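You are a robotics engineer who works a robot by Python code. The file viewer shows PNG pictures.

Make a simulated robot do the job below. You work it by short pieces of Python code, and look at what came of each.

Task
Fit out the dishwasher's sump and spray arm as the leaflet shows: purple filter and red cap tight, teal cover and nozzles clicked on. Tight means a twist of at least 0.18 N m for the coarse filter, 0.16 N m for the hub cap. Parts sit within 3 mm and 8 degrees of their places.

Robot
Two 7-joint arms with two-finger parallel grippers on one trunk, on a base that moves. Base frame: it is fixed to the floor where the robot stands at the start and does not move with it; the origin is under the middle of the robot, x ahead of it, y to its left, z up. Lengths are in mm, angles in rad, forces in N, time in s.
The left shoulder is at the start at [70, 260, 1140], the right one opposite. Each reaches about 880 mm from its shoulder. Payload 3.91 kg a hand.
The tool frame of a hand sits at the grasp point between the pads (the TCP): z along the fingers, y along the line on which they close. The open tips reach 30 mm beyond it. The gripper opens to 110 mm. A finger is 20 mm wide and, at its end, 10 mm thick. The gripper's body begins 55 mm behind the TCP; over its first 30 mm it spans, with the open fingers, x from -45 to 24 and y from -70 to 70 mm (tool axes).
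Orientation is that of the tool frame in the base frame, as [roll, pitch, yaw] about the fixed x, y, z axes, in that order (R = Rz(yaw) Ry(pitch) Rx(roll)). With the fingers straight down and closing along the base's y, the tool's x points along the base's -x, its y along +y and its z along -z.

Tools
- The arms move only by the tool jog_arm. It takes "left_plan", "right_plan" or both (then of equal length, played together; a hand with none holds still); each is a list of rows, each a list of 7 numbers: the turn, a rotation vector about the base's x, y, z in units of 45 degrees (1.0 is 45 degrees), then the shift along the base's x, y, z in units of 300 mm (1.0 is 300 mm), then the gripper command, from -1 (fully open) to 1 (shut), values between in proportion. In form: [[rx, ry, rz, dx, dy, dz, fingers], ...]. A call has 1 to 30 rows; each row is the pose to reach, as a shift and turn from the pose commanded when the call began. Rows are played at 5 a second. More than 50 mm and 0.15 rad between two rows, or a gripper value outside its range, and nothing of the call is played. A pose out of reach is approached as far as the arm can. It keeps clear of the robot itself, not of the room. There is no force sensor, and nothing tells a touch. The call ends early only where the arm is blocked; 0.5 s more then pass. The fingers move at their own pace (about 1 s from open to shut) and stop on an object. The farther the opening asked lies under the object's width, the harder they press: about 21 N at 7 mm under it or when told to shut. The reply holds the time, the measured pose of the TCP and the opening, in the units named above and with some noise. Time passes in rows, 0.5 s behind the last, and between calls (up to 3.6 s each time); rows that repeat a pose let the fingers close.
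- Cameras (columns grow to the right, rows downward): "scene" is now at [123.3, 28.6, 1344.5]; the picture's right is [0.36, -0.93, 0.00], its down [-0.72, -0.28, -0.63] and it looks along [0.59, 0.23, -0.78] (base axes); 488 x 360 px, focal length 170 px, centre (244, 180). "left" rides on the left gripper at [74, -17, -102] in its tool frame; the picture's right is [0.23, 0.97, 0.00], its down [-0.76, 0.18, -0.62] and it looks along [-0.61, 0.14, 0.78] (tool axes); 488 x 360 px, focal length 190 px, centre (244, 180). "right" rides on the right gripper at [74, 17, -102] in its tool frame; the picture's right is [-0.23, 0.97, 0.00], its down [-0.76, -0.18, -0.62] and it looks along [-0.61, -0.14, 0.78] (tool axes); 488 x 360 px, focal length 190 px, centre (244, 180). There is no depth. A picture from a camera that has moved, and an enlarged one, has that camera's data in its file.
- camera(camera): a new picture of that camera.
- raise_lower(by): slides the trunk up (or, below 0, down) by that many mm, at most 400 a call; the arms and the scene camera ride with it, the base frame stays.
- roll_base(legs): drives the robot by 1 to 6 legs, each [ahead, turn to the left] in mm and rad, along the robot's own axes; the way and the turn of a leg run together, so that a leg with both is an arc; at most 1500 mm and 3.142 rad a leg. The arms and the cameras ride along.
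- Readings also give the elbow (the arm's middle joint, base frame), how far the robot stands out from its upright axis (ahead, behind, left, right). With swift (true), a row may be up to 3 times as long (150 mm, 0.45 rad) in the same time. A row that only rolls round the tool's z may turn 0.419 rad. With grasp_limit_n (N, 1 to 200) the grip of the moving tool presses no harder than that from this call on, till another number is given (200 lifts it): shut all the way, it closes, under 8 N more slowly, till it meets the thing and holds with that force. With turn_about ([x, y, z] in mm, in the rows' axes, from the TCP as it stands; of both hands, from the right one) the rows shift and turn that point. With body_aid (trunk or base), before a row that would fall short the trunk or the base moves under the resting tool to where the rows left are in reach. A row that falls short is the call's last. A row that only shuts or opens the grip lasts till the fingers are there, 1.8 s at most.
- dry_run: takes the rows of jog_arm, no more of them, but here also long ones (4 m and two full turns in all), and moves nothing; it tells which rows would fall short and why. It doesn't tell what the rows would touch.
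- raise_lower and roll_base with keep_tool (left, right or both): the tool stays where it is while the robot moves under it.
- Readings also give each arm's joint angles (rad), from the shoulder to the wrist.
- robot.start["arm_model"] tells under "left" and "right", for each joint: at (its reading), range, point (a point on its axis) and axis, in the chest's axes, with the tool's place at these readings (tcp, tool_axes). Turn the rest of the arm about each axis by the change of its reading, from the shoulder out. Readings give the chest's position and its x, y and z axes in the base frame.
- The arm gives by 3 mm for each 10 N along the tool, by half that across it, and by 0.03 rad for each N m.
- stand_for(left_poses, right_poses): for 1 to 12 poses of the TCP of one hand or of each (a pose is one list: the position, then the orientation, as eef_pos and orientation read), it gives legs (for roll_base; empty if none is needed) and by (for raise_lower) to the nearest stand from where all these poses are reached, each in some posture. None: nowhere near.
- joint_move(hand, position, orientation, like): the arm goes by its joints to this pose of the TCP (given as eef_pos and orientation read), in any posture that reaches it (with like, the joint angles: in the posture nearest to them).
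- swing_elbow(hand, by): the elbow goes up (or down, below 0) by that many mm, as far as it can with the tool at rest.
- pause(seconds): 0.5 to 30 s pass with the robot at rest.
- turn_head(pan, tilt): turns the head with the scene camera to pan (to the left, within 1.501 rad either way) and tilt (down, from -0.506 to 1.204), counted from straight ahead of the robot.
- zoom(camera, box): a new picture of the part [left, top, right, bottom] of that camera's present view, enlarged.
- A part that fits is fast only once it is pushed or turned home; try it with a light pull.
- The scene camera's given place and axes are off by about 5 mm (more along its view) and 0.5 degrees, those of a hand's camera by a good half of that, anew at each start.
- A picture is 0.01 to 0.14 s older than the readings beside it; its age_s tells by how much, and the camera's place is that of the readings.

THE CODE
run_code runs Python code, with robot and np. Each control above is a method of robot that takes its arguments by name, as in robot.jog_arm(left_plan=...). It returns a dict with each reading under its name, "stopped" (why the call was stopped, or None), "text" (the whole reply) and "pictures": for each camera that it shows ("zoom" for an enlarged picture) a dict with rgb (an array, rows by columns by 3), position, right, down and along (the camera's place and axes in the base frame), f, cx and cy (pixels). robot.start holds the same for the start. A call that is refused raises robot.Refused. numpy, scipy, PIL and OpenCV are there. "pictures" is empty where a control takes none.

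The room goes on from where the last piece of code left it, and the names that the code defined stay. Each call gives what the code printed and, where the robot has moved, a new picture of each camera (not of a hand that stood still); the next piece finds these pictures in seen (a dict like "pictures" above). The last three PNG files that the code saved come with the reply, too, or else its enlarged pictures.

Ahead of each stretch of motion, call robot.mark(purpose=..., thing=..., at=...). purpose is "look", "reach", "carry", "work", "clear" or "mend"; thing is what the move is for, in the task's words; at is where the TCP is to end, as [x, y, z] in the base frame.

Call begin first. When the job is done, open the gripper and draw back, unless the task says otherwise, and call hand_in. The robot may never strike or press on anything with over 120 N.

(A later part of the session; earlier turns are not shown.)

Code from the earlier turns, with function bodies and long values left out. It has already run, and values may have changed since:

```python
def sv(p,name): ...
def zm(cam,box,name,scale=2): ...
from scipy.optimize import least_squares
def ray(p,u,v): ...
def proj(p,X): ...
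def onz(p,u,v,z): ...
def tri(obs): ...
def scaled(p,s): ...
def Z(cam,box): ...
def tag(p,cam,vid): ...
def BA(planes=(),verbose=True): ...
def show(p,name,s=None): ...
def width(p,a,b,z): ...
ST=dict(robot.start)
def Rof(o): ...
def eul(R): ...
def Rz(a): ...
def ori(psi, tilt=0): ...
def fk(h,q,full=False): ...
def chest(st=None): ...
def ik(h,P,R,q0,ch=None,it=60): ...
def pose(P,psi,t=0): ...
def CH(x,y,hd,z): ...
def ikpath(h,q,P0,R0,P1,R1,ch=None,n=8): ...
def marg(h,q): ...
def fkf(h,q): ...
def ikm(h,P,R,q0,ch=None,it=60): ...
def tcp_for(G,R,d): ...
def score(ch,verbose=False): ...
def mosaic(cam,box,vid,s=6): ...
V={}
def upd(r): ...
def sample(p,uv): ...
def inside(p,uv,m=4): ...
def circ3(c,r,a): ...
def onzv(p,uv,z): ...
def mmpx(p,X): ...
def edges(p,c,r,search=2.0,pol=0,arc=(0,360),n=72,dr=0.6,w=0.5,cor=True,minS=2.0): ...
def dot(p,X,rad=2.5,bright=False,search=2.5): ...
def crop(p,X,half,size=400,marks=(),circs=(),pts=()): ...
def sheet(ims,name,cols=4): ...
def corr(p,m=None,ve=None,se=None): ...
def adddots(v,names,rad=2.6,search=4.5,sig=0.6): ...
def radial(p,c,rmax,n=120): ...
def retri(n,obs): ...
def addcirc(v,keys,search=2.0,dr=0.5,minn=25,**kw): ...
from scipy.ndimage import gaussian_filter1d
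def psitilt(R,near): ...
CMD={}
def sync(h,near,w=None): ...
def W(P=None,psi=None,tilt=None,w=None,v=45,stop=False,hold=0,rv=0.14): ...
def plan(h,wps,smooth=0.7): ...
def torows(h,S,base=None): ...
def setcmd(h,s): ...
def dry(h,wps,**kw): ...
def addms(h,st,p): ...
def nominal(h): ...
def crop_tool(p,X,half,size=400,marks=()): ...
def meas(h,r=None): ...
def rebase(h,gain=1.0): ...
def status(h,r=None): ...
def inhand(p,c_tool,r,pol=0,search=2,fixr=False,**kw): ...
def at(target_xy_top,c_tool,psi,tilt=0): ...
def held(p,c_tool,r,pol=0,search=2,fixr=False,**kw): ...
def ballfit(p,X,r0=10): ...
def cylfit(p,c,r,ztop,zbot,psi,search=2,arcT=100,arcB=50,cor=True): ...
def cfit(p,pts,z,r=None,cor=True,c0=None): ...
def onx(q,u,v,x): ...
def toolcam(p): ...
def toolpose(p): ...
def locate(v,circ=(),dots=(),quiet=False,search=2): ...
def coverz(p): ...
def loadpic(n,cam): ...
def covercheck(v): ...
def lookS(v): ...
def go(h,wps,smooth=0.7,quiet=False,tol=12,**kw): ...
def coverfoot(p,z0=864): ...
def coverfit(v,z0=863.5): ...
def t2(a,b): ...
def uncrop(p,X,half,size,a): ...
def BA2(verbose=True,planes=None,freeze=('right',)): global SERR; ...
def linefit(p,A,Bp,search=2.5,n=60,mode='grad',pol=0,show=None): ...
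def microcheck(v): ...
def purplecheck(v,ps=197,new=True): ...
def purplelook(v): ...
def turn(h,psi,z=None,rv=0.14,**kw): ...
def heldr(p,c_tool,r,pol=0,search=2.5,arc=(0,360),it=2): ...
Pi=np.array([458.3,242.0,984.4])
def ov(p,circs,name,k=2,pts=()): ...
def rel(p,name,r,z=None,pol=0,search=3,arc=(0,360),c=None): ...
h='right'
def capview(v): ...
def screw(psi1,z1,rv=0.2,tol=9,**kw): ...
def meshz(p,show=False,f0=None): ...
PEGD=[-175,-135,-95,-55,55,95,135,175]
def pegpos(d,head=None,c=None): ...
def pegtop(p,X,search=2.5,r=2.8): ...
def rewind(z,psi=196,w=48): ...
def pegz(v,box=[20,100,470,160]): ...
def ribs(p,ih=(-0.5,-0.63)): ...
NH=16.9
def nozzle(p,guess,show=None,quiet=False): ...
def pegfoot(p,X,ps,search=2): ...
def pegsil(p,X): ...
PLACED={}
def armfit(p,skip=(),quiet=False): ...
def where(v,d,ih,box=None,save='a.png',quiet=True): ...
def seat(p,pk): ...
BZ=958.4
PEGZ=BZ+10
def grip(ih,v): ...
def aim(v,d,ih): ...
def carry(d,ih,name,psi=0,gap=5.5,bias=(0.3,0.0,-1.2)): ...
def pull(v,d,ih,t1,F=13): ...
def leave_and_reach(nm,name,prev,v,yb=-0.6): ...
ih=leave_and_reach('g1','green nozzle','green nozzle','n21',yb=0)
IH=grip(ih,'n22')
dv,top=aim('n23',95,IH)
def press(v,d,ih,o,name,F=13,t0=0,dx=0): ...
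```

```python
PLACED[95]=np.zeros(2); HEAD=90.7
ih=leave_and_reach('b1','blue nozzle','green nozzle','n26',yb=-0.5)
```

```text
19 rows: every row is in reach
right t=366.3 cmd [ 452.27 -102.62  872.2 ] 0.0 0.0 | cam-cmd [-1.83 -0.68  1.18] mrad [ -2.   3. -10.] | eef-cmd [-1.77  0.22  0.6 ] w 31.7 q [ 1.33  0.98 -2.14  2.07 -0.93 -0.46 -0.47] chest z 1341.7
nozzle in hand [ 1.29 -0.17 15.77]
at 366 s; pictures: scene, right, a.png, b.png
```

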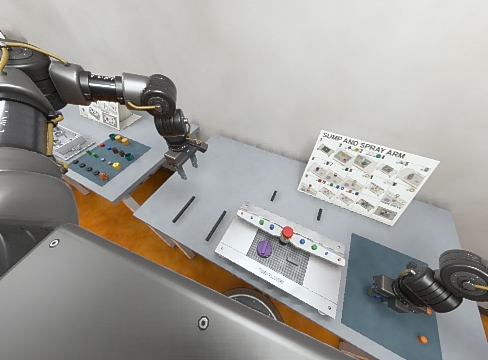

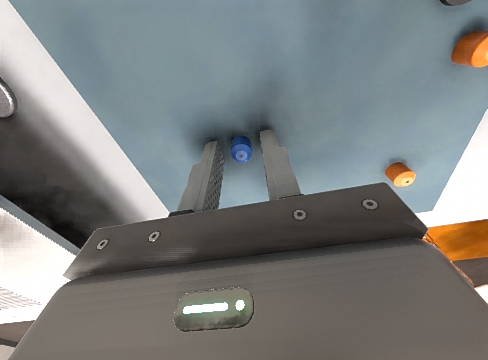

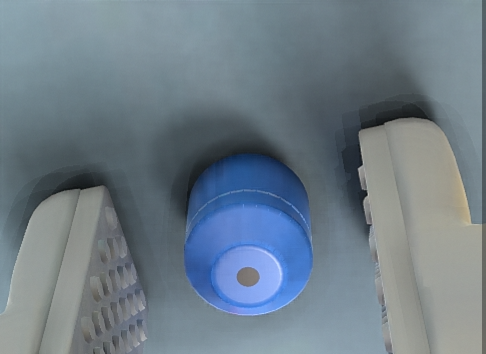

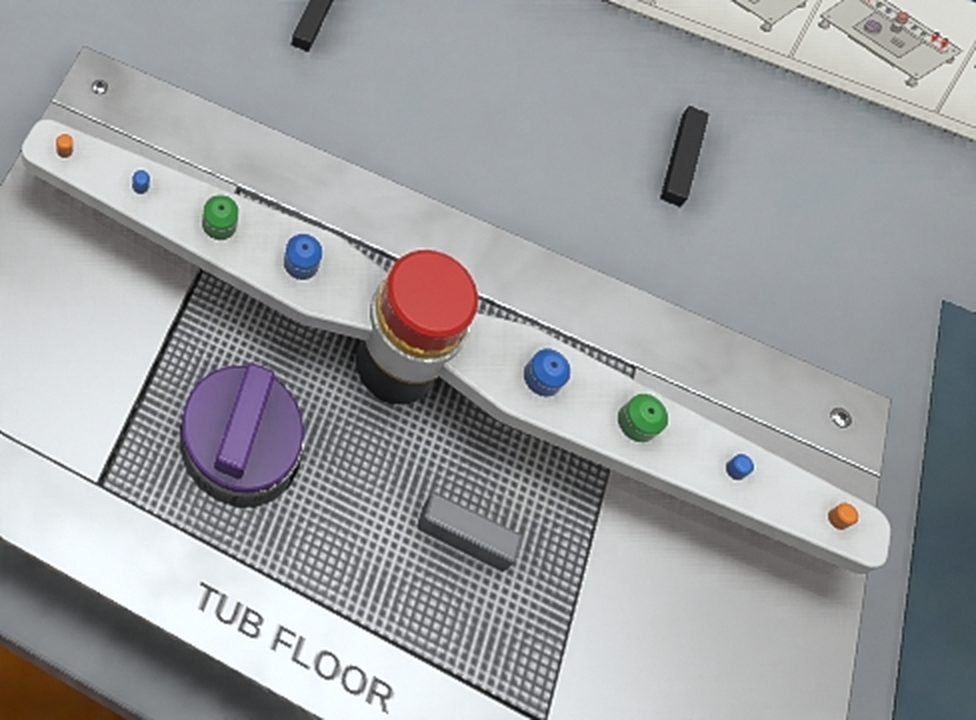

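```python
IH=grip(ih,'n27')
carry(-135,IH,'blue nozzle',bias=(0.2,0.4,-0.5))
dv,top=aim('n28',-135,IH)
```

```text
right t=367.0 cmd [ 453.36 -102.62  872.2 ] 0.0 0.0 | cam-cmd [-0.42  0.86  1.05] mrad [-0.  2. -7.] | eef-cmd [-1.46  1.22 -0.7 ] w 15.3 q [ 1.33  0.98 -2.14  2.07 -0.93 -0.46 -0.47] chest z 1341.7
nozzle top [-2.45 -1.67 15.43] foot [-1.82 -1.17 32.33] err 0.033 39
14 rows: every row is in reach
right t=370.2 cmd [ 462.6   105.74 1005.73] 0.0 0.0 | cam-cmd [-0.08 -0.91  1.56] mrad [ 0.  3. -9.] | eef-cmd [ 1.   -0.64  0.37] w 15.3 q [ 1.64  0.39 -1.97  2.27 -1.24 -0.19  0.4 ] chest z 1340.3
nozzle top [-2.47 -1.58 15.43] foot [-1.86 -1.11 32.33] err 0.021 38
   -175 [459.01  67.1    0.01] 0.03
   noz -95 [458.04 147.09 975.3 ]
   noz -55 [457.88 187.3  975.3 ]
   noz 55 [456.95 298.41 975.3 ]
   noz 95 [456.61 338.67 975.3 ]
arm [-175.  -95.  -55.   55.   95.] [457.73 242.05  90.37   0.56   0.37] cost 3.7
tilt 0.21 peg by neighbours [458.6  107.05 958.47] own foot [458.67 107.26 958.47] 0.033 29 nozzle foot [460.57 105.97 974.97] to go [ -1.97   1.08 -16.5 ] [ -1.9    1.29 -16.5 ]
at 370 s; pictures: scene, right, a.png
```

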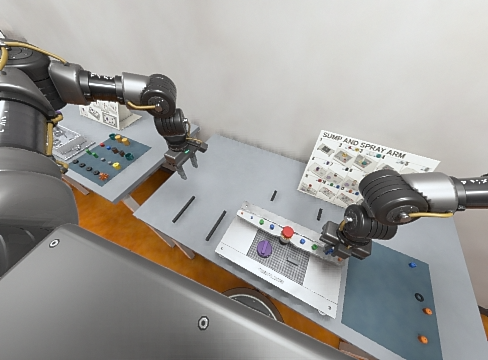

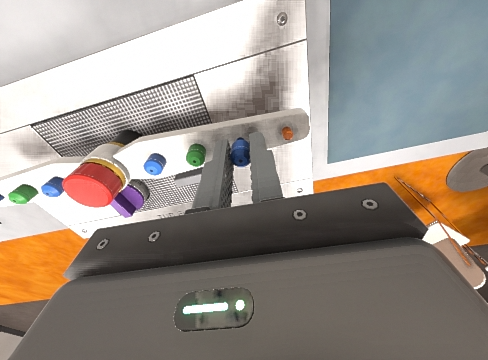

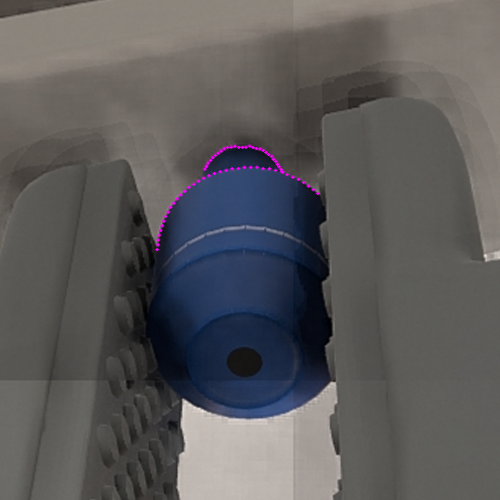

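```python
def nozpose(p,guess,show=False):
    """5-dof pose in tool axes from foot arc, seam, top face and far shoulder"""
    P,R=toolpose(p); q=corr(p); top,foot,F=nozzle(p,guess,quiet=True); ps=np.degrees(np.arctan2(R[1,0],R[0,0]))
    c=P+R@top; T=edges(p,c,4.0,search=.4,dr=.25,w=.2,n=48,minS=1); S=edges(p,c-[0,0,3.6],8,search=.8,dr=.2,w=.25,arc=(ps+192-55,ps+192+65),n=40,minS=1)
    uv=dot(p,c,rad=2.2,search=1.5); return top,foot,F,T,S,uv
ims=[]
for v,g in(('n2',[-1.8,-.7,18.17]),('n11',[1.4,-.7,17.08]),('n17',[-.2,-.7,16.2]),('n26',[1.3,-.2,15.77]),('n27',IH),('n28',IH)):
    p=V[v]; top,foot,F,T,S,uv=nozpose(p,g); P,R=toolpose(p); c=P+R@top
    xt=cfit(p,T,c[2],c0=c); xs=cfit(p,S,c[2]-3.6,r=8,c0=c); xf=cfit(p,F,c[2]-NH,c0=c)
    print(v,top,foot,'top r',round(xt[0][2],3),'shoulder',R.T@(np.r_[xs[0][:2],c[2]-3.6]-P),xs[1],'foot r',round(xf[0][2],2))
    ims.append(crop(p,P+R@np.array([0,-.7,24]),17,560,pts=np.vstack([F,T,S])))
sheet(ims,'a.png',3)
```

```text
n2 [-1.89 -0.72 18.17] [-1.84 -0.73 35.07] top r 4.062 shoulder [-1.96 -0.7  21.77] 0.029 foot r 8.17
n11 [ 1.39 -0.69 17.08] [ 1.3  -0.61 33.98] top r 4.029 shoulder [ 1.35 -0.75 20.68] 0.041 foot r 8.08
n17 [-0.23 -0.72 16.2 ] [-0.2  -0.73 33.1 ] top r 4.04 shoulder [-0.02 -0.82 19.8 ] 0.024 foot r 8.1
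n26 [ 1.28 -0.17 15.77] [ 1.22 -0.18 32.67] top r 4.035 shoulder [ 1.26 -0.18 19.37] 0.026 foot r 8.03
Traceback (most recent call last):
  File "code178", line 8, in <module>
    p=V[v]; top,foot,F,T,S,uv=nozpose(p,g); P,R=toolpose(p); c=P+R@top
                              ~~~~~~~^^^^^
  File "code178", line 3, in nozpose
    P,R=toolpose(p); q=corr(p); top,foot,F=nozzle(p,guess,quiet=True); ps=np.degrees(np.arctan2(R[1,0],R[0,0]))
                                           ~~~~~~^^^^^^^^^^^^^^^^^^^^
  File "code154", line 5, in nozzle
    uv=dot(p,c,rad=2.2,search=3.5); X=onz(q,uv[0],uv[1],c[2]); top=R.T@(X-P)
                                            ~~^^^
TypeError: 'NoneType' object is not subscriptable
at 370 s; pictures: none, as the robot has not moved
```

```python
ims=[]
for v in('n17','n26','n27','n28','n18','n23'):
    p=V[v]; P,R=toolpose(p); ims.append(crop(p,P+R@np.array([0,-.7,24]),17,560))
sheet(ims,'a.png',3)
p=V['n28']; top,foot,F,T,S,uv=nozpose(p,IH); P,R=toolpose(p); c=P+R@top
xt=cfit(p,T,c[2],c0=c); xs=cfit(p,S,c[2]-3.6,r=8,c0=c); xf=cfit(p,F,c[2]-NH,c0=c)
print(top,foot,'top r',round(xt[0][2],3),'shoulder',R.T@(np.r_[xs[0][:2],c[2]-3.6]-P),xs[1],'foot r',round(xf[0][2],2))
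```

```text
[-2.47 -1.58 15.43] [-1.86 -1.11 32.33] top r 4.292 shoulder [-2.65 -1.33 19.03] 0.023 foot r 8.12
at 370 s; pictures: a.png
```

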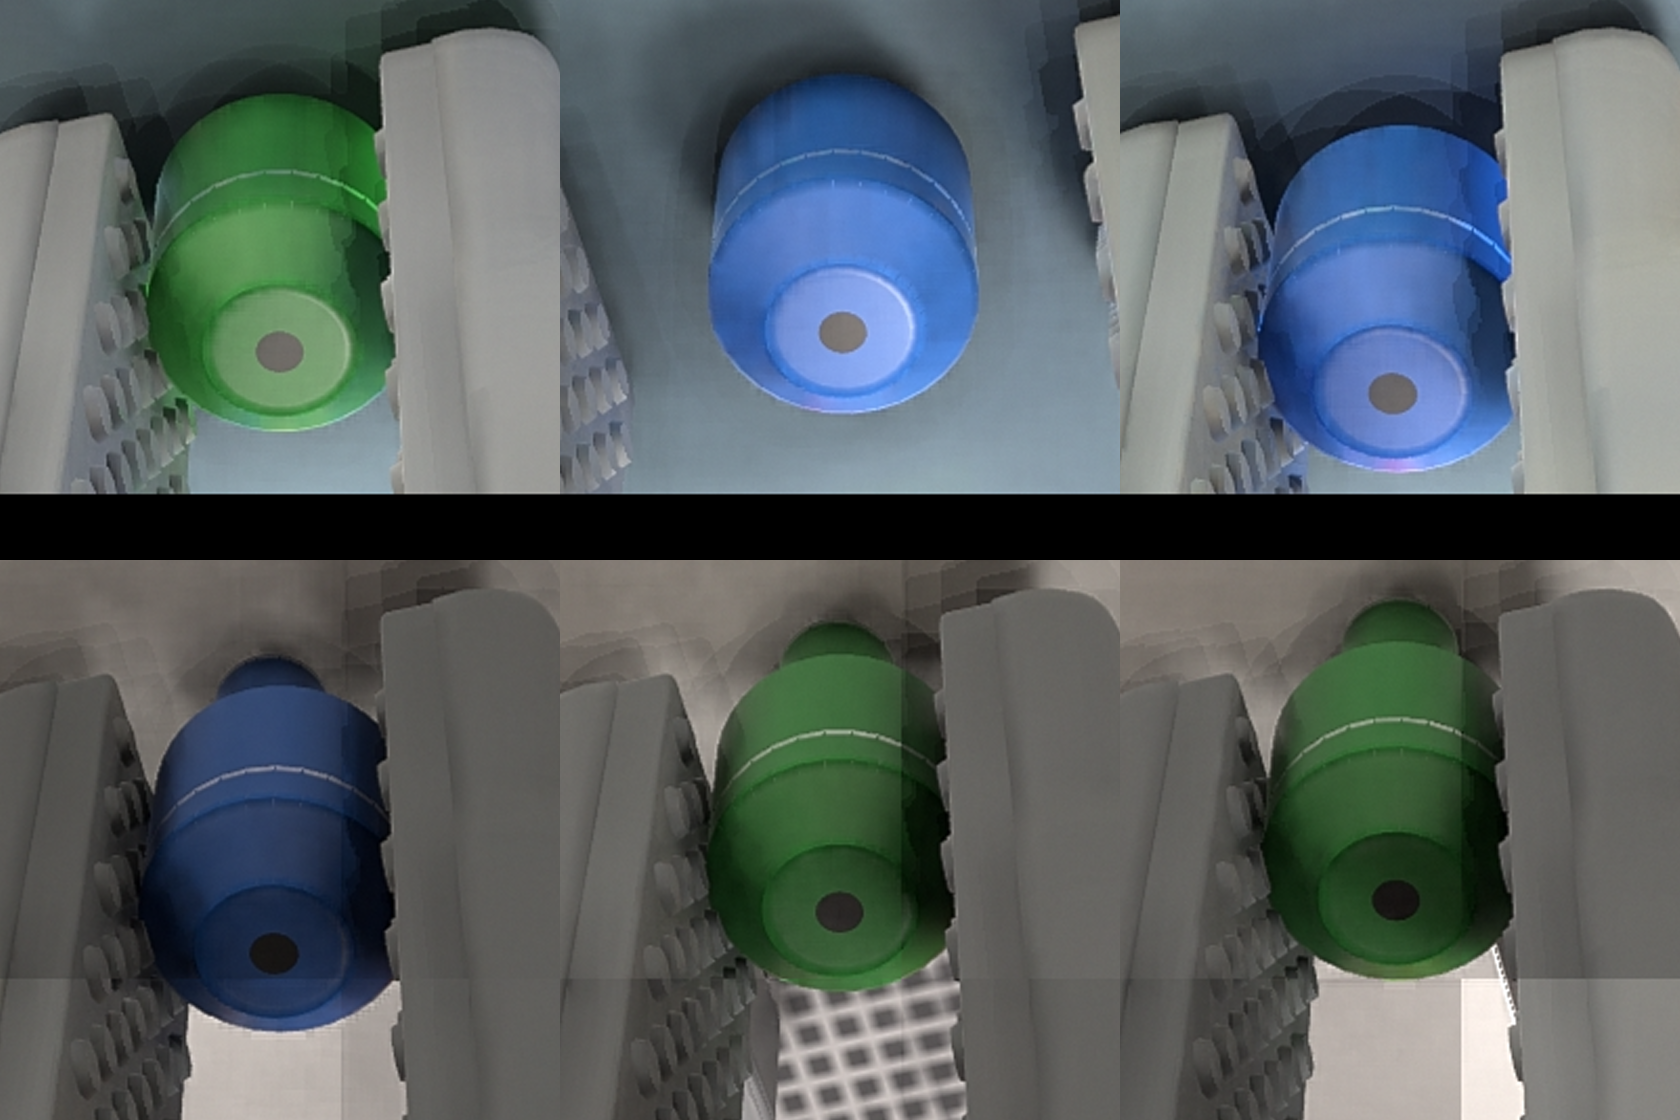

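```python
def nfeat(p,guess):
    P,R=toolpose(p); q=corr(p); ps=np.degrees(np.arctan2(R[1,0],R[0,0]))
    c=P+R@np.array(guess,float); uv=dot(p,c,rad=2.2,search=3)
    if uv is None: uv=dot(p,c+[0.6,0,0],rad=2.0,search=2)
    c=onz(q,uv[0],uv[1],c[2]); a0=ps+13
    F=edges(p,c-[0,0,NH],8,search=1.0,dr=.1,w=.3,arc=(a0-58,a0+80),n=50)
    S=edges(p,c-[0,0,3.6],8,search=.8,dr=.2,w=.25,arc=(a0+180-85,a0+180+55),n=50,minS=1)
    # seam: bright line
    a=np.radians(np.linspace(a0-50,a0+72,60)); t=np.arange(6.8,9.3,.03); zc=c[2]-7.0
    X=np.stack([c[0]+np.outer(np.cos(a),t),c[1]+np.outer(np.sin(a),t),np.full((len(a),len(t)),zc)],-1); I=sample(p,proj(q,X)).min(-1)
    I=gaussian_filter1d(I,2,axis=1)-gaussian_filter1d(I,12,axis=1); i=I.argmax(1); k=I.max(1)>0.45*np.median(I.max(1)); M=proj(q,X[np.arange(len(a)),i])[k]
    Dd=edges(p,c,1.35,search=.2,dr=.15,w=.15,n=24,pol=-1,minS=.5)
    return dict(F=F,S=S,M=M,D=Dd),R.T@(c-P)
def nres(p,fe,pose,mod):
    tc=toolcam(p); ax=np.array([pose[3],pose[4],1.]); ax/=np.linalg.norm(ax); out=[]
    for k,(r,dz) in mod.items():
        uv=fe[k]; d=(uv[:,0]-tc['cx'])[:,None]/tc['f']*tc['right']+(uv[:,1]-tc['cy'])[:,None]/tc['f']*tc['down']+tc['along']
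        c=pose[:3]+ax*dz; t=((c-tc['position'])@ax)/(d@ax); X=tc['position']+d*t[:,None]; out.append(np.linalg.norm(X-c,axis=1)-r)
    return np.concatenate(out)
REF=[('n1',[-1.3,-.5,18.17]),('n2',[-1.8,-.7,18.17]),('n10',[2.3,1.9,16.95]),('n11',[1.4,-.7,17.08]),('n16',[.3,2.8,16.1]),('n17',[-.2,-.7,16.2]),('n21',[.4,.9,16.7]),('n22',[.4,-.8,16.5]),('n26',[1.3,-.2,15.77])]
FE={v:nfeat(V[v],g) for v,g in REF}
def MOD(x): return dict(F=(x[0],x[1]),S=(x[2],x[3]),M=(x[4],x[5]),D=(x[6],0))
def f(x):
    r=[]
    for i,(v,g) in enumerate(REF):
        ps_=np.r_[x[7+3*i:10+3*i],0,0]; r.append(nres(V[v],FE[v][0],ps_,MOD(x))/.04); r.append([(ps_[2]-g[2])/.4*3])
    r.append((x[[0,2,4]]-8)/.1); return np.concatenate(r)
s=least_squares(f,np.r_[8,NH,8,3.6,8,7,1.35,np.concatenate([FE[v][1] for v,g in REF])],loss='cauchy',f_scale=1.5); NMOD=MOD(s.x); print(NMOD,np.median(np.abs(s.fun))*.04)
def nfit(p,g,tp=.05):
    fe,c=nfeat(p,g); s=least_squares(lambda x:np.r_[nres(p,fe,x,NMOD)/.04,x[3:]/tp],np.r_[c,0,0],loss='cauchy',f_scale=1.5); x=s.x
    return x[:3],x[:3]+NH*np.array([x[3],x[4],1]),np.degrees(x[3:]),round(float(np.median(np.abs(s.fun))*.04),3),fe
for v,g in REF+[('n18',[-.2,-.7,16.2]),('n23',[.4,-.8,16.5]),('n27',[-2.4,-1.6,15.43]),('n28',[-2.4,-1.6,15.43])]:
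    try: o=nfit(V[v],g); print(v,g[2],*o[:4])
    except Exception as e: print(v,e)
p=V['n28']; P,R=toolpose(p); sheet([crop(p,P+R@np.array([0,-.7,24]),17,700,pts=np.vstack(list(o[4].values())))],'a.png',1)
zm('scene',[310,232,350,262],'b.png',2)
```

```text
{'F': (np.float64(8.028774593248444), np.float64(16.756378810639028)), 'S': (np.float64(7.929977884746273), np.float64(3.5265842931374998)), 'M': (np.float64(8.011013502673336), np.float64(6.801559427050979)), 'D': (np.float64(1.3819854863989884), 0)} 0.028605208259936177
n1 18.17 [-1.34 -0.53 18.09] [-1.33 -0.5  34.99] [0.04 0.11] 0.022
n2 18.17 [-1.53 -0.6  17.54] [-1.53 -0.62 34.44] [-0.02 -0.06] 0.026
n10 16.95 [ 1.7   1.79 17.78] [ 1.65  1.83 34.68] [-0.18  0.12] 0.02
n11 17.08 [ 1.4  -0.66 17.03] [ 1.35 -0.57 33.93] [-0.16  0.31] 0.022
n16 16.1 [-0.37  2.64 17.35] [-0.27  2.66 34.25] [0.35 0.05] 0.031
n17 16.2 [-0.51 -0.78 16.77] [-0.39 -0.81 33.67] [ 0.4  -0.08] 0.032
n21 16.7 [ 0.79  1.   16.38] [ 0.76  1.07 33.28] [-0.13  0.25] 0.024
n22 16.5 [ 0.94 -0.71 15.59] [ 0.93 -0.69 32.49] [-0.02  0.06] 0.03
n26 15.77 [ 1.35 -0.14 15.62] [ 1.29 -0.15 32.52] [-0.21 -0.04] 0.022
n18 16.2 [-0.14 -0.69 16.03] [-0.11 -0.63 32.93] [0.11 0.21] 0.027
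n23 16.5 [ 0.71 -0.7  16.02] [ 0.78 -0.63 32.92] [0.25 0.22] 0.023
n27 15.43 [ 0.1  -0.98 11.39] [ 0.17 -0.44 28.29] [0.25 1.85] 0.026
n28 15.43 [ 0.08 -0.91 11.39] [ 0.13 -0.41 28.29] [0.14 1.71] 0.023
at 370 s; pictures: a.png, b.png
```

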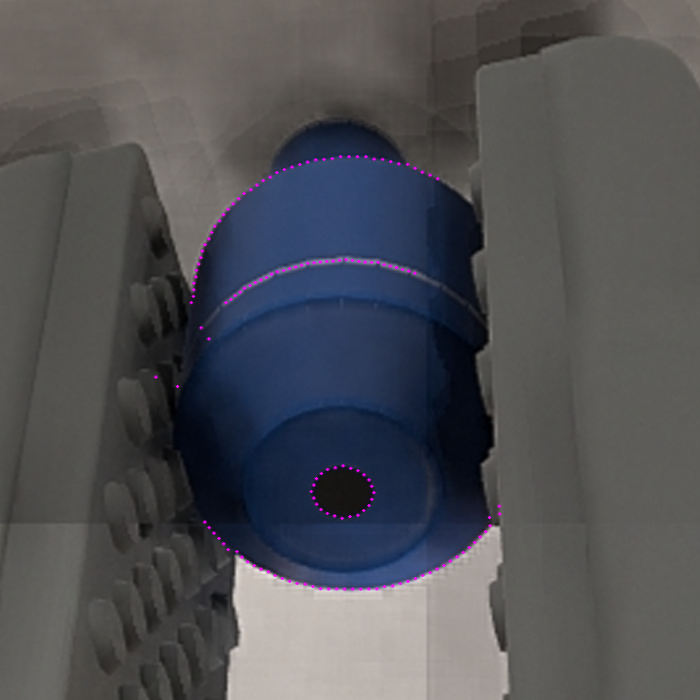

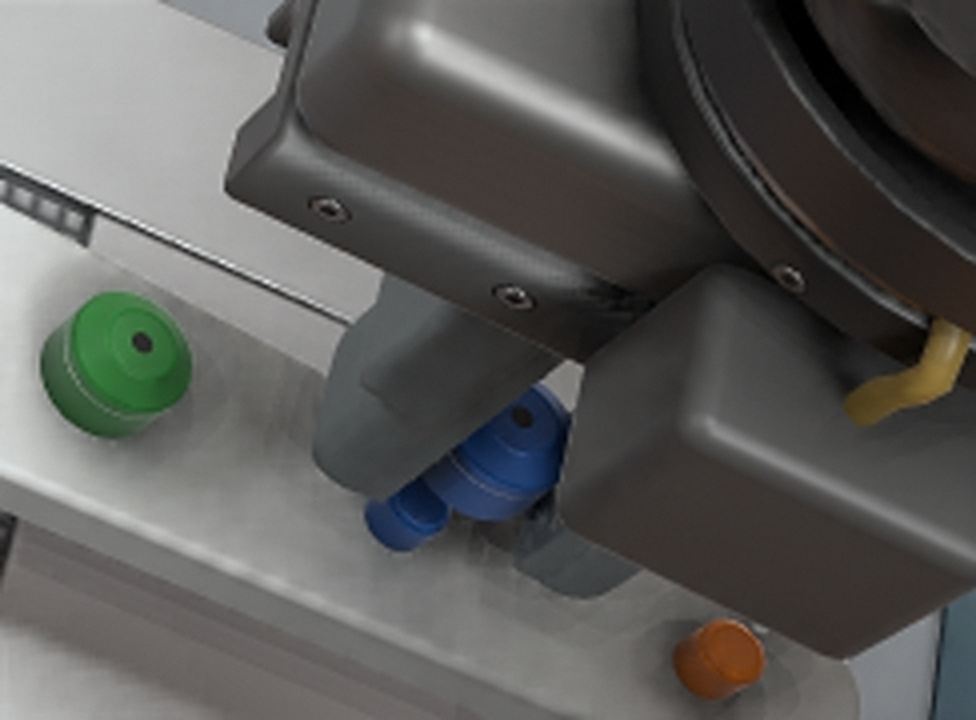

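```python
p=V['n28']; P,R=toolpose(p); tp,ft=nfit(p,[-2.4,-1.6,15.43])[:2]; fn,x=armfit(p,skip=(-135,),quiet=True); pk=fn(-135)
V['s11']=mosaic('scene',[290,215,371,274],'s11'); s_=V['s11']; qs=corr(s_)
gd=fn(-95)+[0,0,NH]; ug=dot(s_,gd,rad=2.4,search=4); off=ug-proj(qs,gd); ub=dot(s_,P+R@tp,rad=2.4,search=4); print(off,ub-off,proj(qs,P+R@tp),proj(qs,P+R@IH))
IH=tp.copy(); dv=pk-(P+R@ft); print(dv)
def where2(v,d,guess):
    V[v]=mosaic('right',[5,45,483,215],v); p=V[v]; P,R=toolpose(p); tp,ft,tl,e,fe=nfit(p,guess); fn,x=armfit(p,skip=(d,),quiet=True); pk=fn(d)
    print('top',tp,'tilt',tl,e,'| arm heading',round(x[2],2),'tilt',round(x[4]*.573,2),'blade z',round(pk[2],2),'foot - peg foot',P+R@ft-pk,'seat',seat(p,pk))
    sheet([crop(p,P+R@ft+[0,0,5],22,500)],'a.png',1); return P+R@ft-pk,tp
P0=CMD[h]['P'].copy()
go(h,[W(P0+[dv[0]+.3,dv[1]-.2,dv[2]+12.5],v=3)],tol=7)
o,tp=where2('n29',-135,[-2.4,-1.6,15.43])
```

```text
[ 0.55 -0.78] [247.57 206.69] [248.5  207.04] [242.89 213.15]
[ -3.96   1.8  -20.53]
right t=371.6 cmd [458.93 107.34 997.7 ] 0.0 0.0 | cam-cmd [2.11 0.29 0.81] mrad [ 0.  2. -9.] | eef-cmd [ 1.07 -1.14  1.7 ] w 15.3 q [ 1.62  0.38 -1.98  2.26 -1.24 -0.21  0.4 ] chest z 1340.3
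top [ 0.1  -0.91 11.37] tilt [0.16 1.68] 0.023 | arm heading 90.31 tilt 0.29 blade z 957.37 foot - peg foot [ 0.79  0.08 12.86] seat (0.28, 'depth in hand', 23.96)
at 372 s; pictures: scene, right, a.png
```

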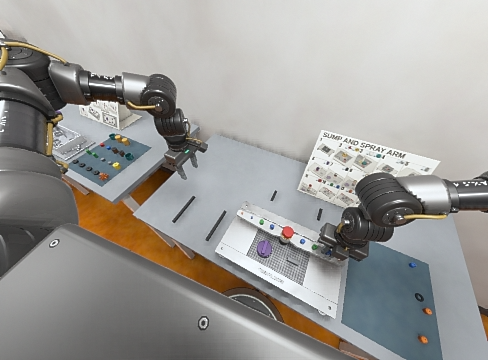

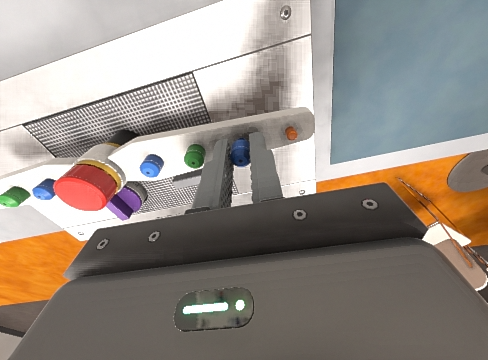

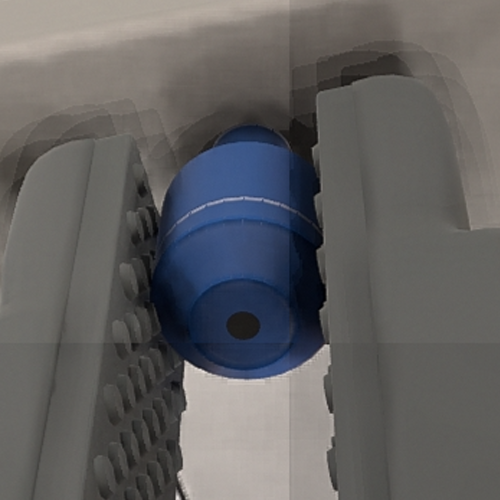

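```python
P0=CMD[h]['P'].copy()
robot.mark(purpose='work',thing='blue nozzle',at=[P0[0]-.8,P0[1],P0[2]-13])
go(h,[W(P0+[-0.8,-0.1,-1.2],v=1.2),W(P0+[-0.8,-0.3,-14.5],v=3)],smooth=0.5,tol=8)
o,tp=where2('n30',-135,[-2.4,-1.6,15.43])
```

```text
right t=373.3 cmd [458.13 107.04 983.2 ] 0.0 0.0 | cam-cmd [0.93 0.08 2.27] mrad [  1.  -0. -10.] | eef-cmd [-0.63 -1.24  2.8 ] w 15.3 q [ 1.58  0.38 -1.99  2.24 -1.23 -0.24  0.38] chest z 1340.4
top [ 0.07 -0.84 11.37] tilt [0.24 1.05] 0.017 | arm heading 89.87 tilt 2.86 blade z 951.67 foot - peg foot [0.72 0.31 5.53] seat (4.85, 'depth in hand', 12.05)
at 373 s; pictures: scene, right, a.png
```

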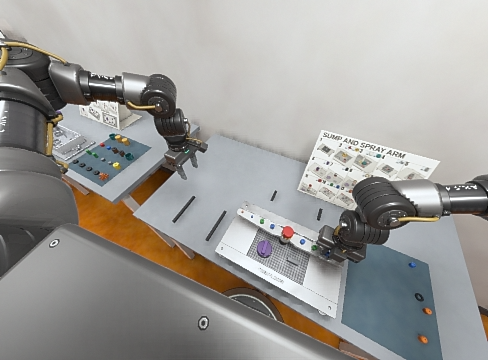

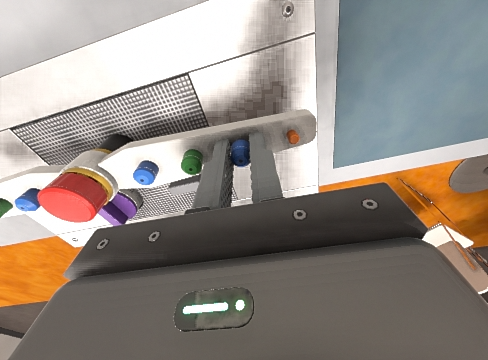

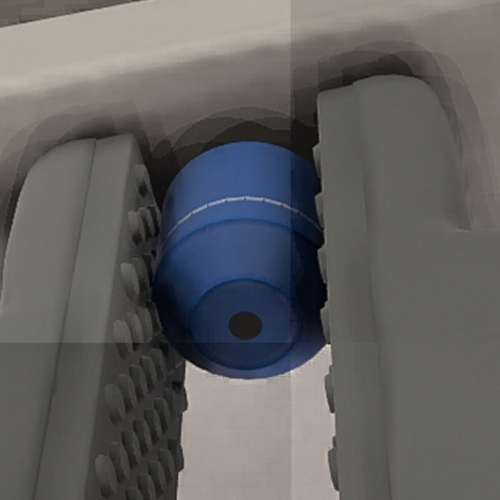

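```python
P0=CMD[h]['P'].copy()
robot.mark(purpose='mend',thing='blue nozzle',at=[P0[0],P0[1],P0[2]+13.5])
go(h,[W(P0+[0,0.3,7.5],v=3)],quiet=True)
go(h,[W(w=23,hold=2),W(P0+[0,0.3,14],v=3)],smooth=0.4)
o,tp=where2('n31',-135,[0.3,-.7,17])
```

```text
right t=377.2 cmd [458.13 107.34 997.2 ] 0.0 0.0 | cam-cmd [0.08 0.69 0.47] mrad [ -1.   1. -11.] | eef-cmd [-0.63 -0.74  1.  ] w 23.3 q [ 1.61  0.38 -1.97  2.26 -1.24 -0.21  0.41] chest z 1340.3
top [ 0.22 -0.51 18.84] tilt [0.15 0.62] 0.019 | arm heading 90.05 tilt 0.19 blade z 957.29 foot - peg foot [0.17 0.19 4.65] seat (4.58, 'depth in hand', 18.9)
at 377 s; pictures: scene, right, a.png
```

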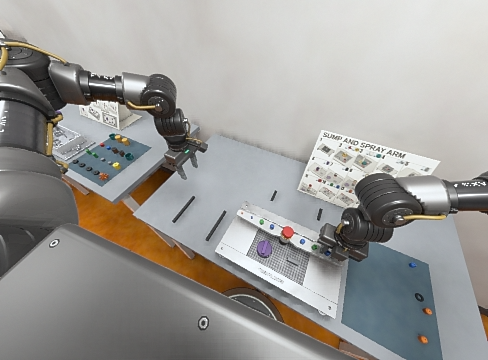

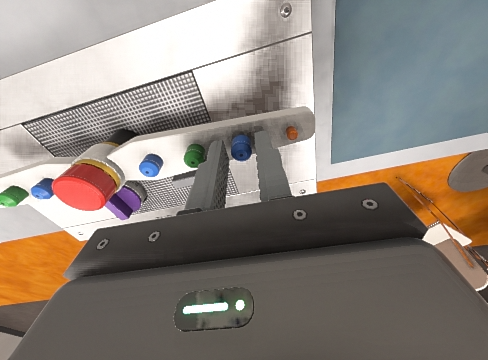

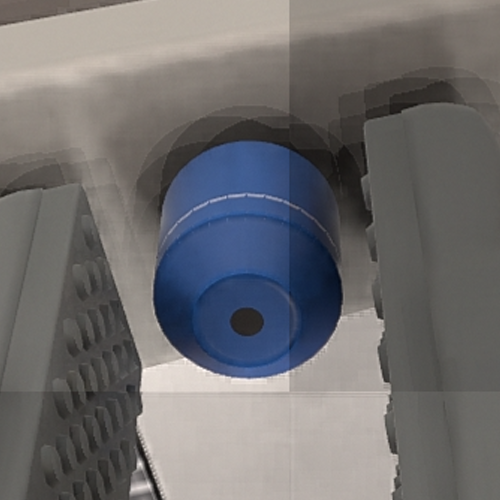

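```python
P0=CMD[h]['P']+[0.2,0,-1.5]
go(h,[W(P0,v=2,w=20),W(w=0,hold=1)],smooth=0,quiet=True)
robot.mark(purpose='work',thing='blue nozzle',at=[P0[0],P0[1],P0[2]-12])
go(h,[W(P0+[1.0,-0.4,-15.2],v=3,hold=1)],smooth=0.5,tol=10)
o,tp=where2('n32',-135,[0.2,-.7,17.3])
```

```text
right t=379.3 cmd [459.33 106.94 980.5 ] 0.0 0.0 | cam-cmd [-0.28  0.07  7.13] mrad [-1. -2. -7.] | eef-cmd [-1.23 -0.24  5.4 ] w 15.0 q [ 1.58  0.38 -1.98  2.24 -1.24 -0.24  0.38] chest z 1340.9
top [ 0.06 -0.69 17.9 ] tilt [0.1  0.07] 0.028 | arm heading 90.05 tilt 3.06 blade z 952.05 foot - peg foot [0.62 0.38 0.79] seat (0.09, 'depth in hand', 18.6)
at 379 s; pictures: scene, right, a.png
```

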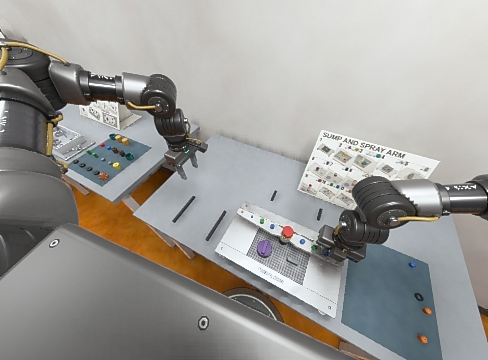

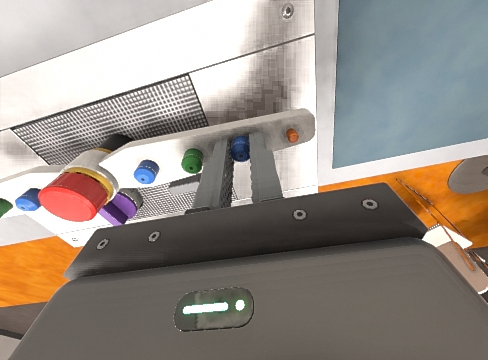

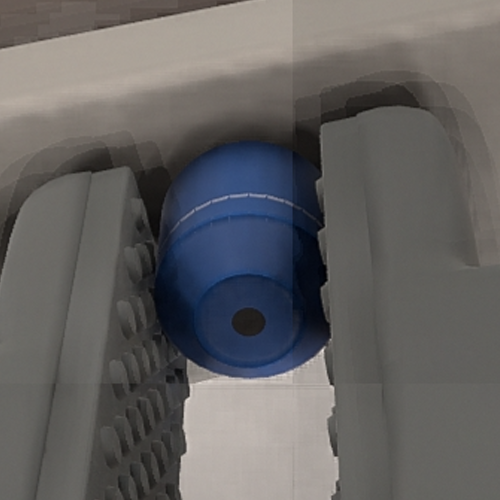

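```python
def pull(v,d,ih,t1,F=13,dx=0,t2=2.0):
    P0=CMD[h]['P'].copy()
    z1=P0[2]+0.3*F+abs(d)*np.tan(np.radians(t1-1.0)); z2=P0[2]+0.3*F+abs(d)*np.tan(np.radians(t1+t2))+2.2
    inn=np.array([dx,-np.sign(d)*0.8])
    go(h,[W([P0[0]+dx,P0[1],z1],v=4)],quiet=True)
    go(h,[W(hold=3),W(np.r_[P0[:2]+inn,z2],v=3)],grasp_limit_n=2.0)
    return where2(v,d,ih)
o,tp=pull('n33',-135,tp,3.06,F=17,dx=1.5)
```

```text
right t=382.8 cmd [460.83 107.74 999.75] 0.0 0.0 | cam-cmd [-0.1  -0.15 -0.82] mrad [-3.  1. -6.] | eef-cmd [-0.43  0.26  0.55] w 16.0 q [ 1.61  0.38 -1.97  2.26 -1.25 -0.21  0.4 ] chest z 1340.5
top [-0.06 -0.71 19.16] tilt [ 0.25 -0.04] 0.019 | arm heading 90.73 tilt -2.0 blade z 962.82 foot - peg foot [ 0.33 -0.24  0.05] seat (-0.45, 'depth in hand', 19.66)
at 383 s; pictures: scene, right, a.png
```

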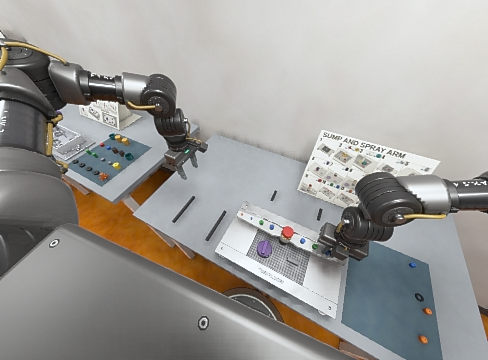

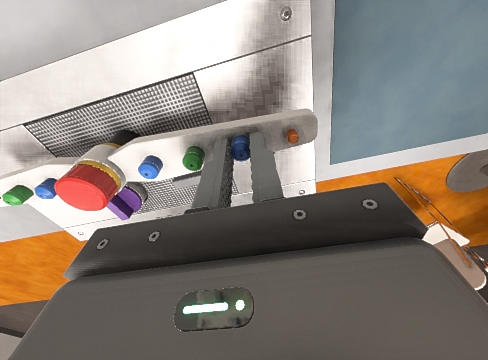

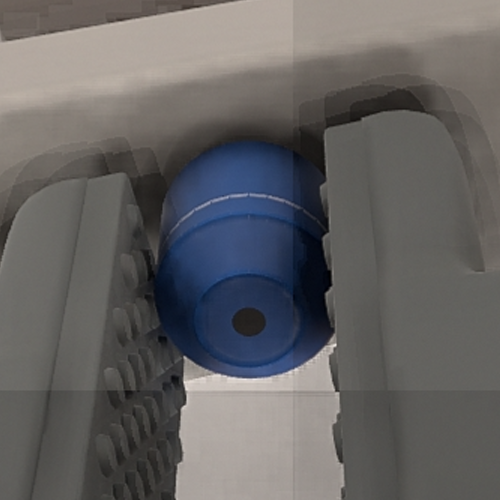

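```python
PLACED[-135]=np.zeros(2); HEAD=90.7
ih=leave_and_reach('b4','blue nozzle','blue nozzle','n34',yb=-0.8)
```

```text
16 rows: every row is in reach
right t=388.3 cmd [ 619.7  -215.12  872.2 ] 0.0 0.0 | cam-cmd [-1.25  0.4  -0.8 ] mrad [ 2. -0. -4.] | eef-cmd [-0.9  -0.78 -0.2 ] w 31.9 q [ 1.42  0.92 -2.15  1.35 -0.86  0.05 -0.96] chest z 1344.6
nozzle in hand [ 2.87 -0.63 14.4 ]
at 388 s; pictures: scene, right, a.png, b.png
```

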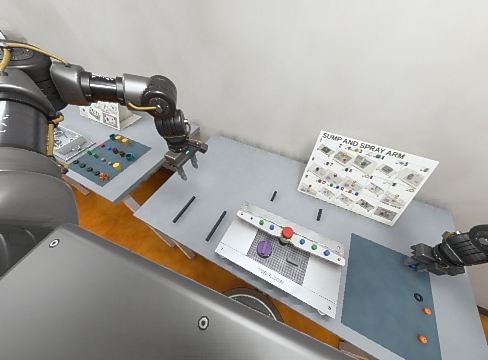

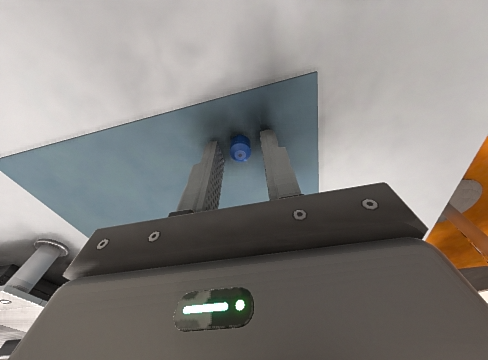

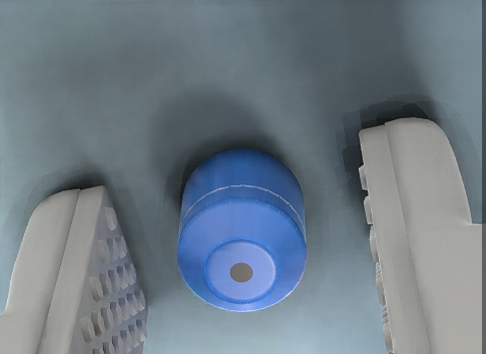

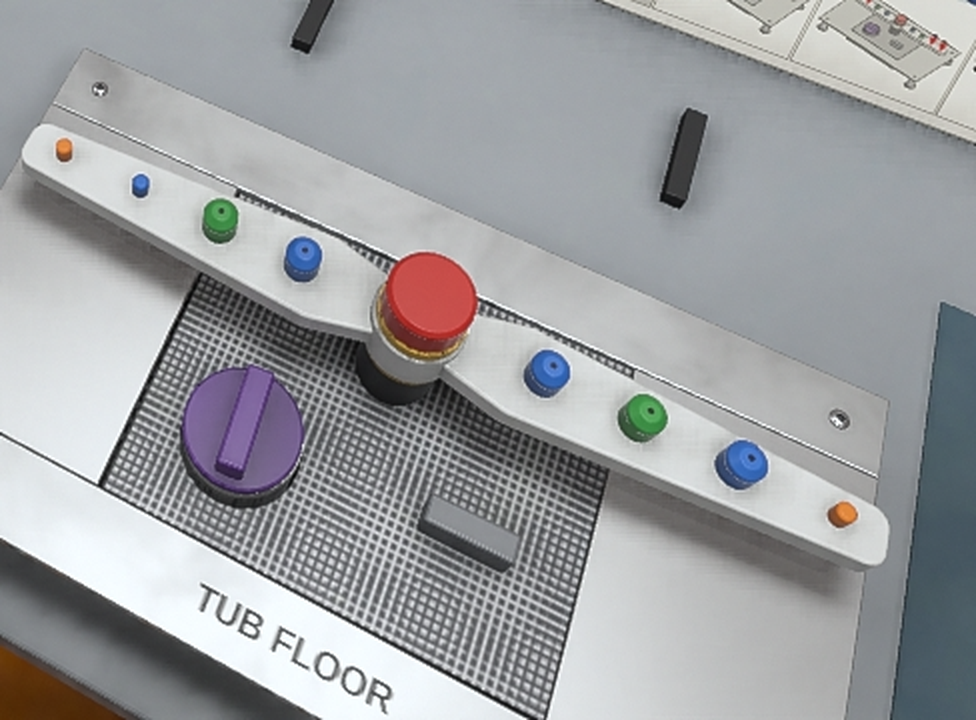

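```python
def grip(ih,v,v0):
    tp=nfit(V[v0],ih,tp=.003)[0]; z=(tp[2]+ih[2])/2; print('before',tp,z)
    d=np.array([tp[0]+.6*(tp[2]-z),-(tp[1]+0.65),17-z]); d[np.abs(d)<1.0]=0
    wps=[W(CMD[h]['P']+0.85*d,v=3,w=26),W(hold=1)] if np.abs(d).max()>0 else []
    go(h,wps+[W(w=0,hold=1)],smooth=0)
    V[v]=mosaic('right',[200,110,281,169],v); p=V[v]
    zr=(toolpose(p)[0][2]+ST['right_eef_pos'][2])/2-857.3
    tp,ft,tl,e,fe=nfit(p,[tp[0]-.85*d[0],-.7,zr]); print('fit',tp,ft,tl,e,'by readings',zr)
    assert 13.5<ST['right_gripper_width']<16.5 and abs(tp[2]-zr)<1.8 and tp[2]>14.8 and np.abs(tl).max()<1.5
    return nozzle(p,[tp[0],tp[1],(tp[2]+zr)/2])[0]
IH=grip(ih,'n35','n34')
carry(135,IH,'blue nozzle',bias=(0.8,0.2,-0.8))
dv,top=aim('n36',135,IH)
```

```text
before [ 2.38 -0.73 15.17] 14.783556884244692
right t=389.5 cmd [ 621.92 -215.12  874.08] 0.0 0.0 | cam-cmd [-0.54  0.21  0.41] mrad [ 2.  2. -4.] | eef-cmd [-1.52 -1.28  0.52] w 14.8 q [ 1.42  0.92 -2.15  1.35 -0.87  0.05 -0.97] chest z 1344.6
fit [-0.74 -0.84 17.75] [-0.69 -0.85 34.65] [ 0.17 -0.03] 0.037 by readings 17.247671969488692
nozzle top [-0.64 -0.81 17.5 ] foot [-0.61 -0.81 34.4 ] err 0.028 40
23 rows: every row is in reach
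right t=394.4 cmd [ 458.1   376.38 1007.5 ] 0.0 0.0 | cam-cmd [-0.55 -1.23  0.72] mrad [ 2. -0. -5.] | eef-cmd [-0.6  -1.18 -0.2 ] w 14.8 q [ 1.64 -0.32 -1.94  1.53 -1.18  0.08  0.41] chest z 1346.0
nozzle top [-0.62 -0.75 17.5 ] foot [-0.65 -0.78 34.4 ] err 0.021 40
   noz 55 [457.27 297.22 975.3 ]
   noz 95 [456.68 337.28 975.3 ]
   175 [455.44 417.01  -0.07] 0.03
arm [ 55.  95. 175.] [458.32 242.27  91.04   0.39  -0.56] cost 0.0
tilt -0.32 peg by neighbours [455.87 377.25 958.04] own foot [455.82 377.04 958.04] 0.046 30 nozzle foot [456.91 376.   973.82] to go [ -1.04   1.25 -15.78] [ -1.09   1.04 -15.78]
at 394 s; pictures: scene, right, a.png
```

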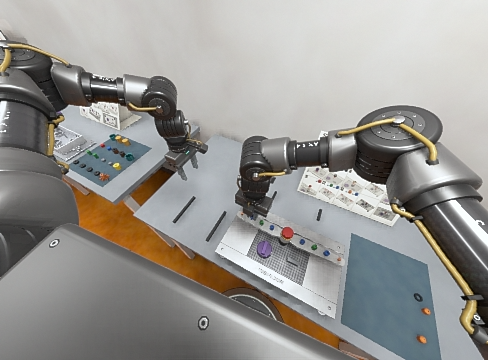

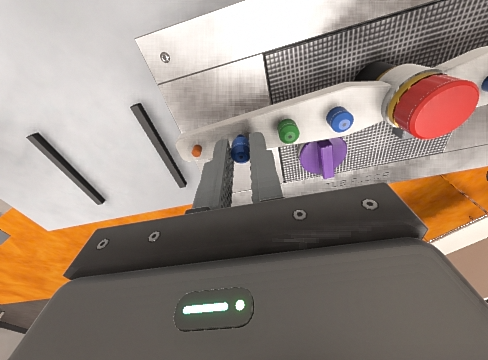

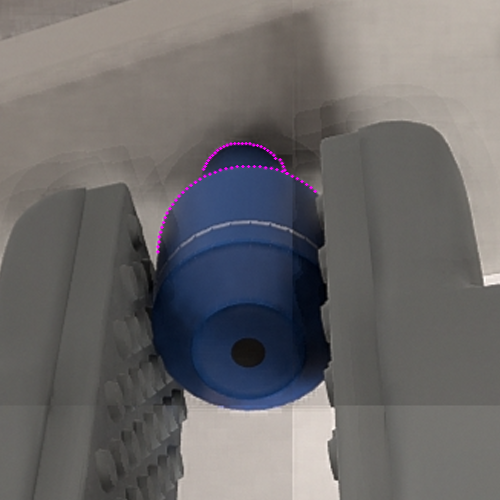

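```python
def press(v,d,ih,o,name,F=13,t1=3.0,t0=0,dx=0):
    P0=CMD[h]['P'].copy(); dz=o[2]+abs(d)*np.tan(np.radians(t1-t0))+0.3*F
    xy=P0[:2]-o[:2]; out=np.array([dx,np.sign(d)*0.35])
    wps=[W([xy[0],xy[1],P0[2]-max(o[2]-12,0.3)],v=1.5),W(np.r_[xy+out,P0[2]-dz],v=3.2,hold=1)]
    assert dry(h,wps)
    robot.mark(purpose='work',thing=name,at=[xy[0],xy[1],P0[2]-dz+0.3*F])
    go(h,wps,smooth=0.5,tol=11)
    return where2(v,d,ih)
o,tp=press('n37',135,IH,-dv,'blue nozzle',t0=0.2)
```

```text
13 rows: every row is in reach
right t=396.9 cmd [457.03 377.88 981.22] 0.0 0.0 | cam-cmd [ 1.01 -0.71  5.78] mrad [-1. -2. -4.] | eef-cmd [ 1.27 -0.38  4.08] w 14.8 q [ 1.6  -0.34 -1.97  1.49 -1.16  0.06  0.39] chest z 1345.3
top [-0.46 -0.72 17.19] tilt [-0.19 -0.13] 0.027 | arm heading 85.29 tilt 6.13 blade z 957.12 foot - peg foot [-1.86  4.16 -4.22] seat (0.31, 'depth in hand', 12.67)
at 397 s; pictures: scene, right, a.png
```

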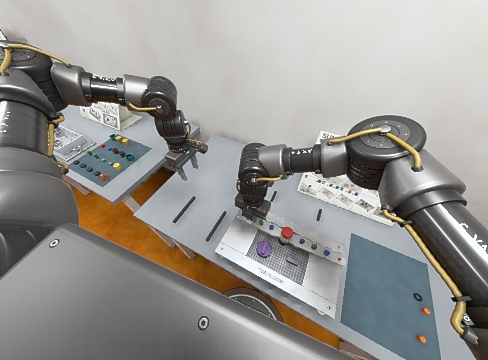

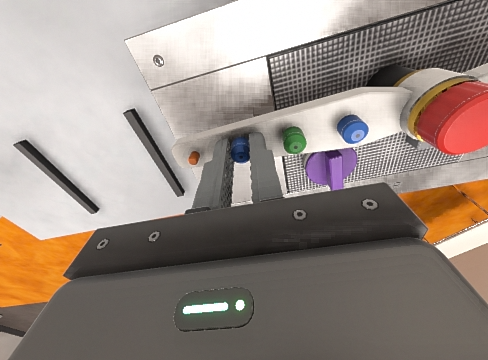

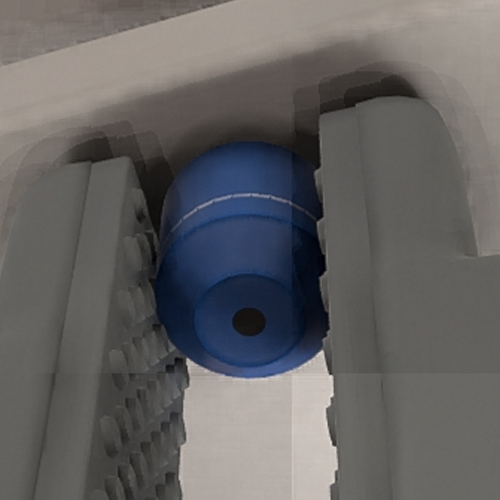

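```python
def armfit(p,skip=(),quiet=False,tg=None):
    q=corr(p); D=[];X=[]; tg=TG if tg is None else tg
    for d in PEGD:
        if d in skip: continue
        dzg=d*np.tan(np.radians(tg))
        if d in PLACED:
            c=pegpos(d); c[2]=BZ+NH+dzg; uv=dot(p,c,rad=2.2,search=3.5)
            if uv is not None:
                x=onz(q,uv[0],uv[1],BZ+NH); D.append(d); X.append(x)
                if not quiet: print('   noz',d,x)
            continue
        c=pegpos(d); c[2]=PEGZ-5+dzg; uv=proj(q,c); o=pegsil(p,onz(q,uv[0],uv[1],PEGZ-5))
        if o is not None and o[1]<.25 and abs(o[0][2]+.2)<.45: D.append(d);X.append(np.r_[o[0][:2],PEGZ-5])
        if not quiet and o is not None: print('  ',d,o[0],round(o[1],2))
    D=np.array(D,float);X=np.array(X); cp=q['position']
    def f(x):  # centre, heading, dz, roll
        dz=x[3]+x[4]*D/100; Y=cp[:2]+(X[:,:2]-cp[:2])*((X[:,2]+dz-cp[2])/(X[:,2]-cp[2]))[:,None]
        De=D*np.cos(x[4]/100)-(X[:,2]-BZ)*x[4]/100
        M=x[:2]+De[:,None]*[np.cos(np.radians(x[2])),np.sin(np.radians(x[2]))]
        return np.r_[(Y-M).ravel()/.1,x[3]/.8,(x[4]-tg/.573)/2,(x[:2]-Pi[:2])/1.2]
    r=least_squares(f,[Pi[0],Pi[1],HEAD,0,tg/.573],loss='soft_l1',f_scale=2); x=r.x
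    if not quiet: print('arm',D,x,'cost',round(r.cost,1))
    return lambda d: np.array([x[0]+d*np.cos(np.radians(x[2])),x[1]+d*np.sin(np.radians(x[2])),BZ+x[3]+x[4]*d/100]),x
def rep(v,d,guess,tg,quiet=True):
    p=V[v]; P,R=toolpose(p); tp,ft,tl,e,fe=nfit(p,guess); fn,x=armfit(p,skip=(d,),quiet=quiet,tg=tg); pk=fn(d)
    print(v,'top',tp,'| heading',round(x[2],2),'tilt',round(x[4]*.573,2),'blade z',round(pk[2],2),'foot - peg foot',P+R@ft-pk,'seat',seat(p,pk)); return P+R@ft-pk,tp
def where2(v,d,guess,tg):
    V[v]=mosaic('right',[5,45,483,215],v); p=V[v]; P,R=toolpose(p); o,tp=rep(v,d,guess,tg)
    sheet([crop(p,P+R@tp-[0,0,10],22,500)],'a.png',1); return o,tp
TG=0
rep('n37',135,IH,-3,quiet=False); rep('n32',-135,[.06,-.7,17.9],3); rep('n33',-135,[.06,-.7,19],-2); rep('n24',95,[.4,-.7,16.5],-2.6)
```

```text
noz 55 [459.17 299.23 975.3 ]
   noz 95 [460.01 339.17 975.3 ]
   175 [461.19 414.89  -0.33] 0.09
arm [ 55.  95. 175.] [458.73 242.86  90.41   1.15  -4.56] cost 1.7
n37 top [-0.46 -0.72 17.19] | heading 90.41 tilt -2.61 blade z 953.39 foot - peg foot [-0.16  0.03 -0.49] seat (-0.27, 'depth in hand', 16.97)
n32 top [ 0.06 -0.7  17.91] | heading 90.14 tilt 2.88 blade z 953.01 foot - peg foot [ 0.07  0.14 -0.2 ] seat (-0.12, 'depth in hand', 17.84)
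n33 top [-0.08 -0.74 19.18] | heading 90.77 tilt -2.05 blade z 963.16 foot - peg foot [ 0.09  0.59 -0.32] seat (-0.12, 'depth in hand', 18.98)
n24 top [ 0.77 -0.71 15.88] | heading 90.95 tilt -2.37 blade z 954.33 foot - peg foot [ 0.07 -0.03 -0.12] seat (-0.14, 'depth in hand', 15.9)
at 397 s; pictures: none, as the robot has not moved
```

```python
def pull(v,d,ih,t1,F=13,dx=0,t2=2.0):
    P0=CMD[h]['P'].copy()
    z1=P0[2]+0.3*F+abs(d)*np.tan(np.radians(t1-1.0)); z2=P0[2]+0.3*F+abs(d)*np.tan(np.radians(t1+t2))+2.2
    inn=np.array([dx,-np.sign(d)*0.8])
    go(h,[W([P0[0]+dx,P0[1],z1],v=4)],quiet=True)
    go(h,[W(hold=3),W(np.r_[P0[:2]+inn,z2],v=3)],grasp_limit_n=2.0)
    return where2(v,d,ih,np.sign(d)*2)
o,tp=pull('n38',135,IH,2.7,F=14,dx=-1.0)
```

```text
right t=400.1 cmd [456.03 377.08 998.72] 0.0 0.0 | cam-cmd [-0.84 -0.12 -1.01] mrad [ 0.  0. -5.] | eef-cmd [-1.63 -0.58 -1.52] w 15.6 q [ 1.62 -0.33 -1.95  1.52 -1.18  0.07  0.41] chest z 1346.5
n38 top [-0.43 -0.72 17.16] | heading 91.43 tilt 1.94 blade z 963.99 foot - peg foot [-0.14 -0.32 -0.35] seat (-0.43, 'depth in hand', 17.24)
at 400 s; pictures: scene, right, a.png
```

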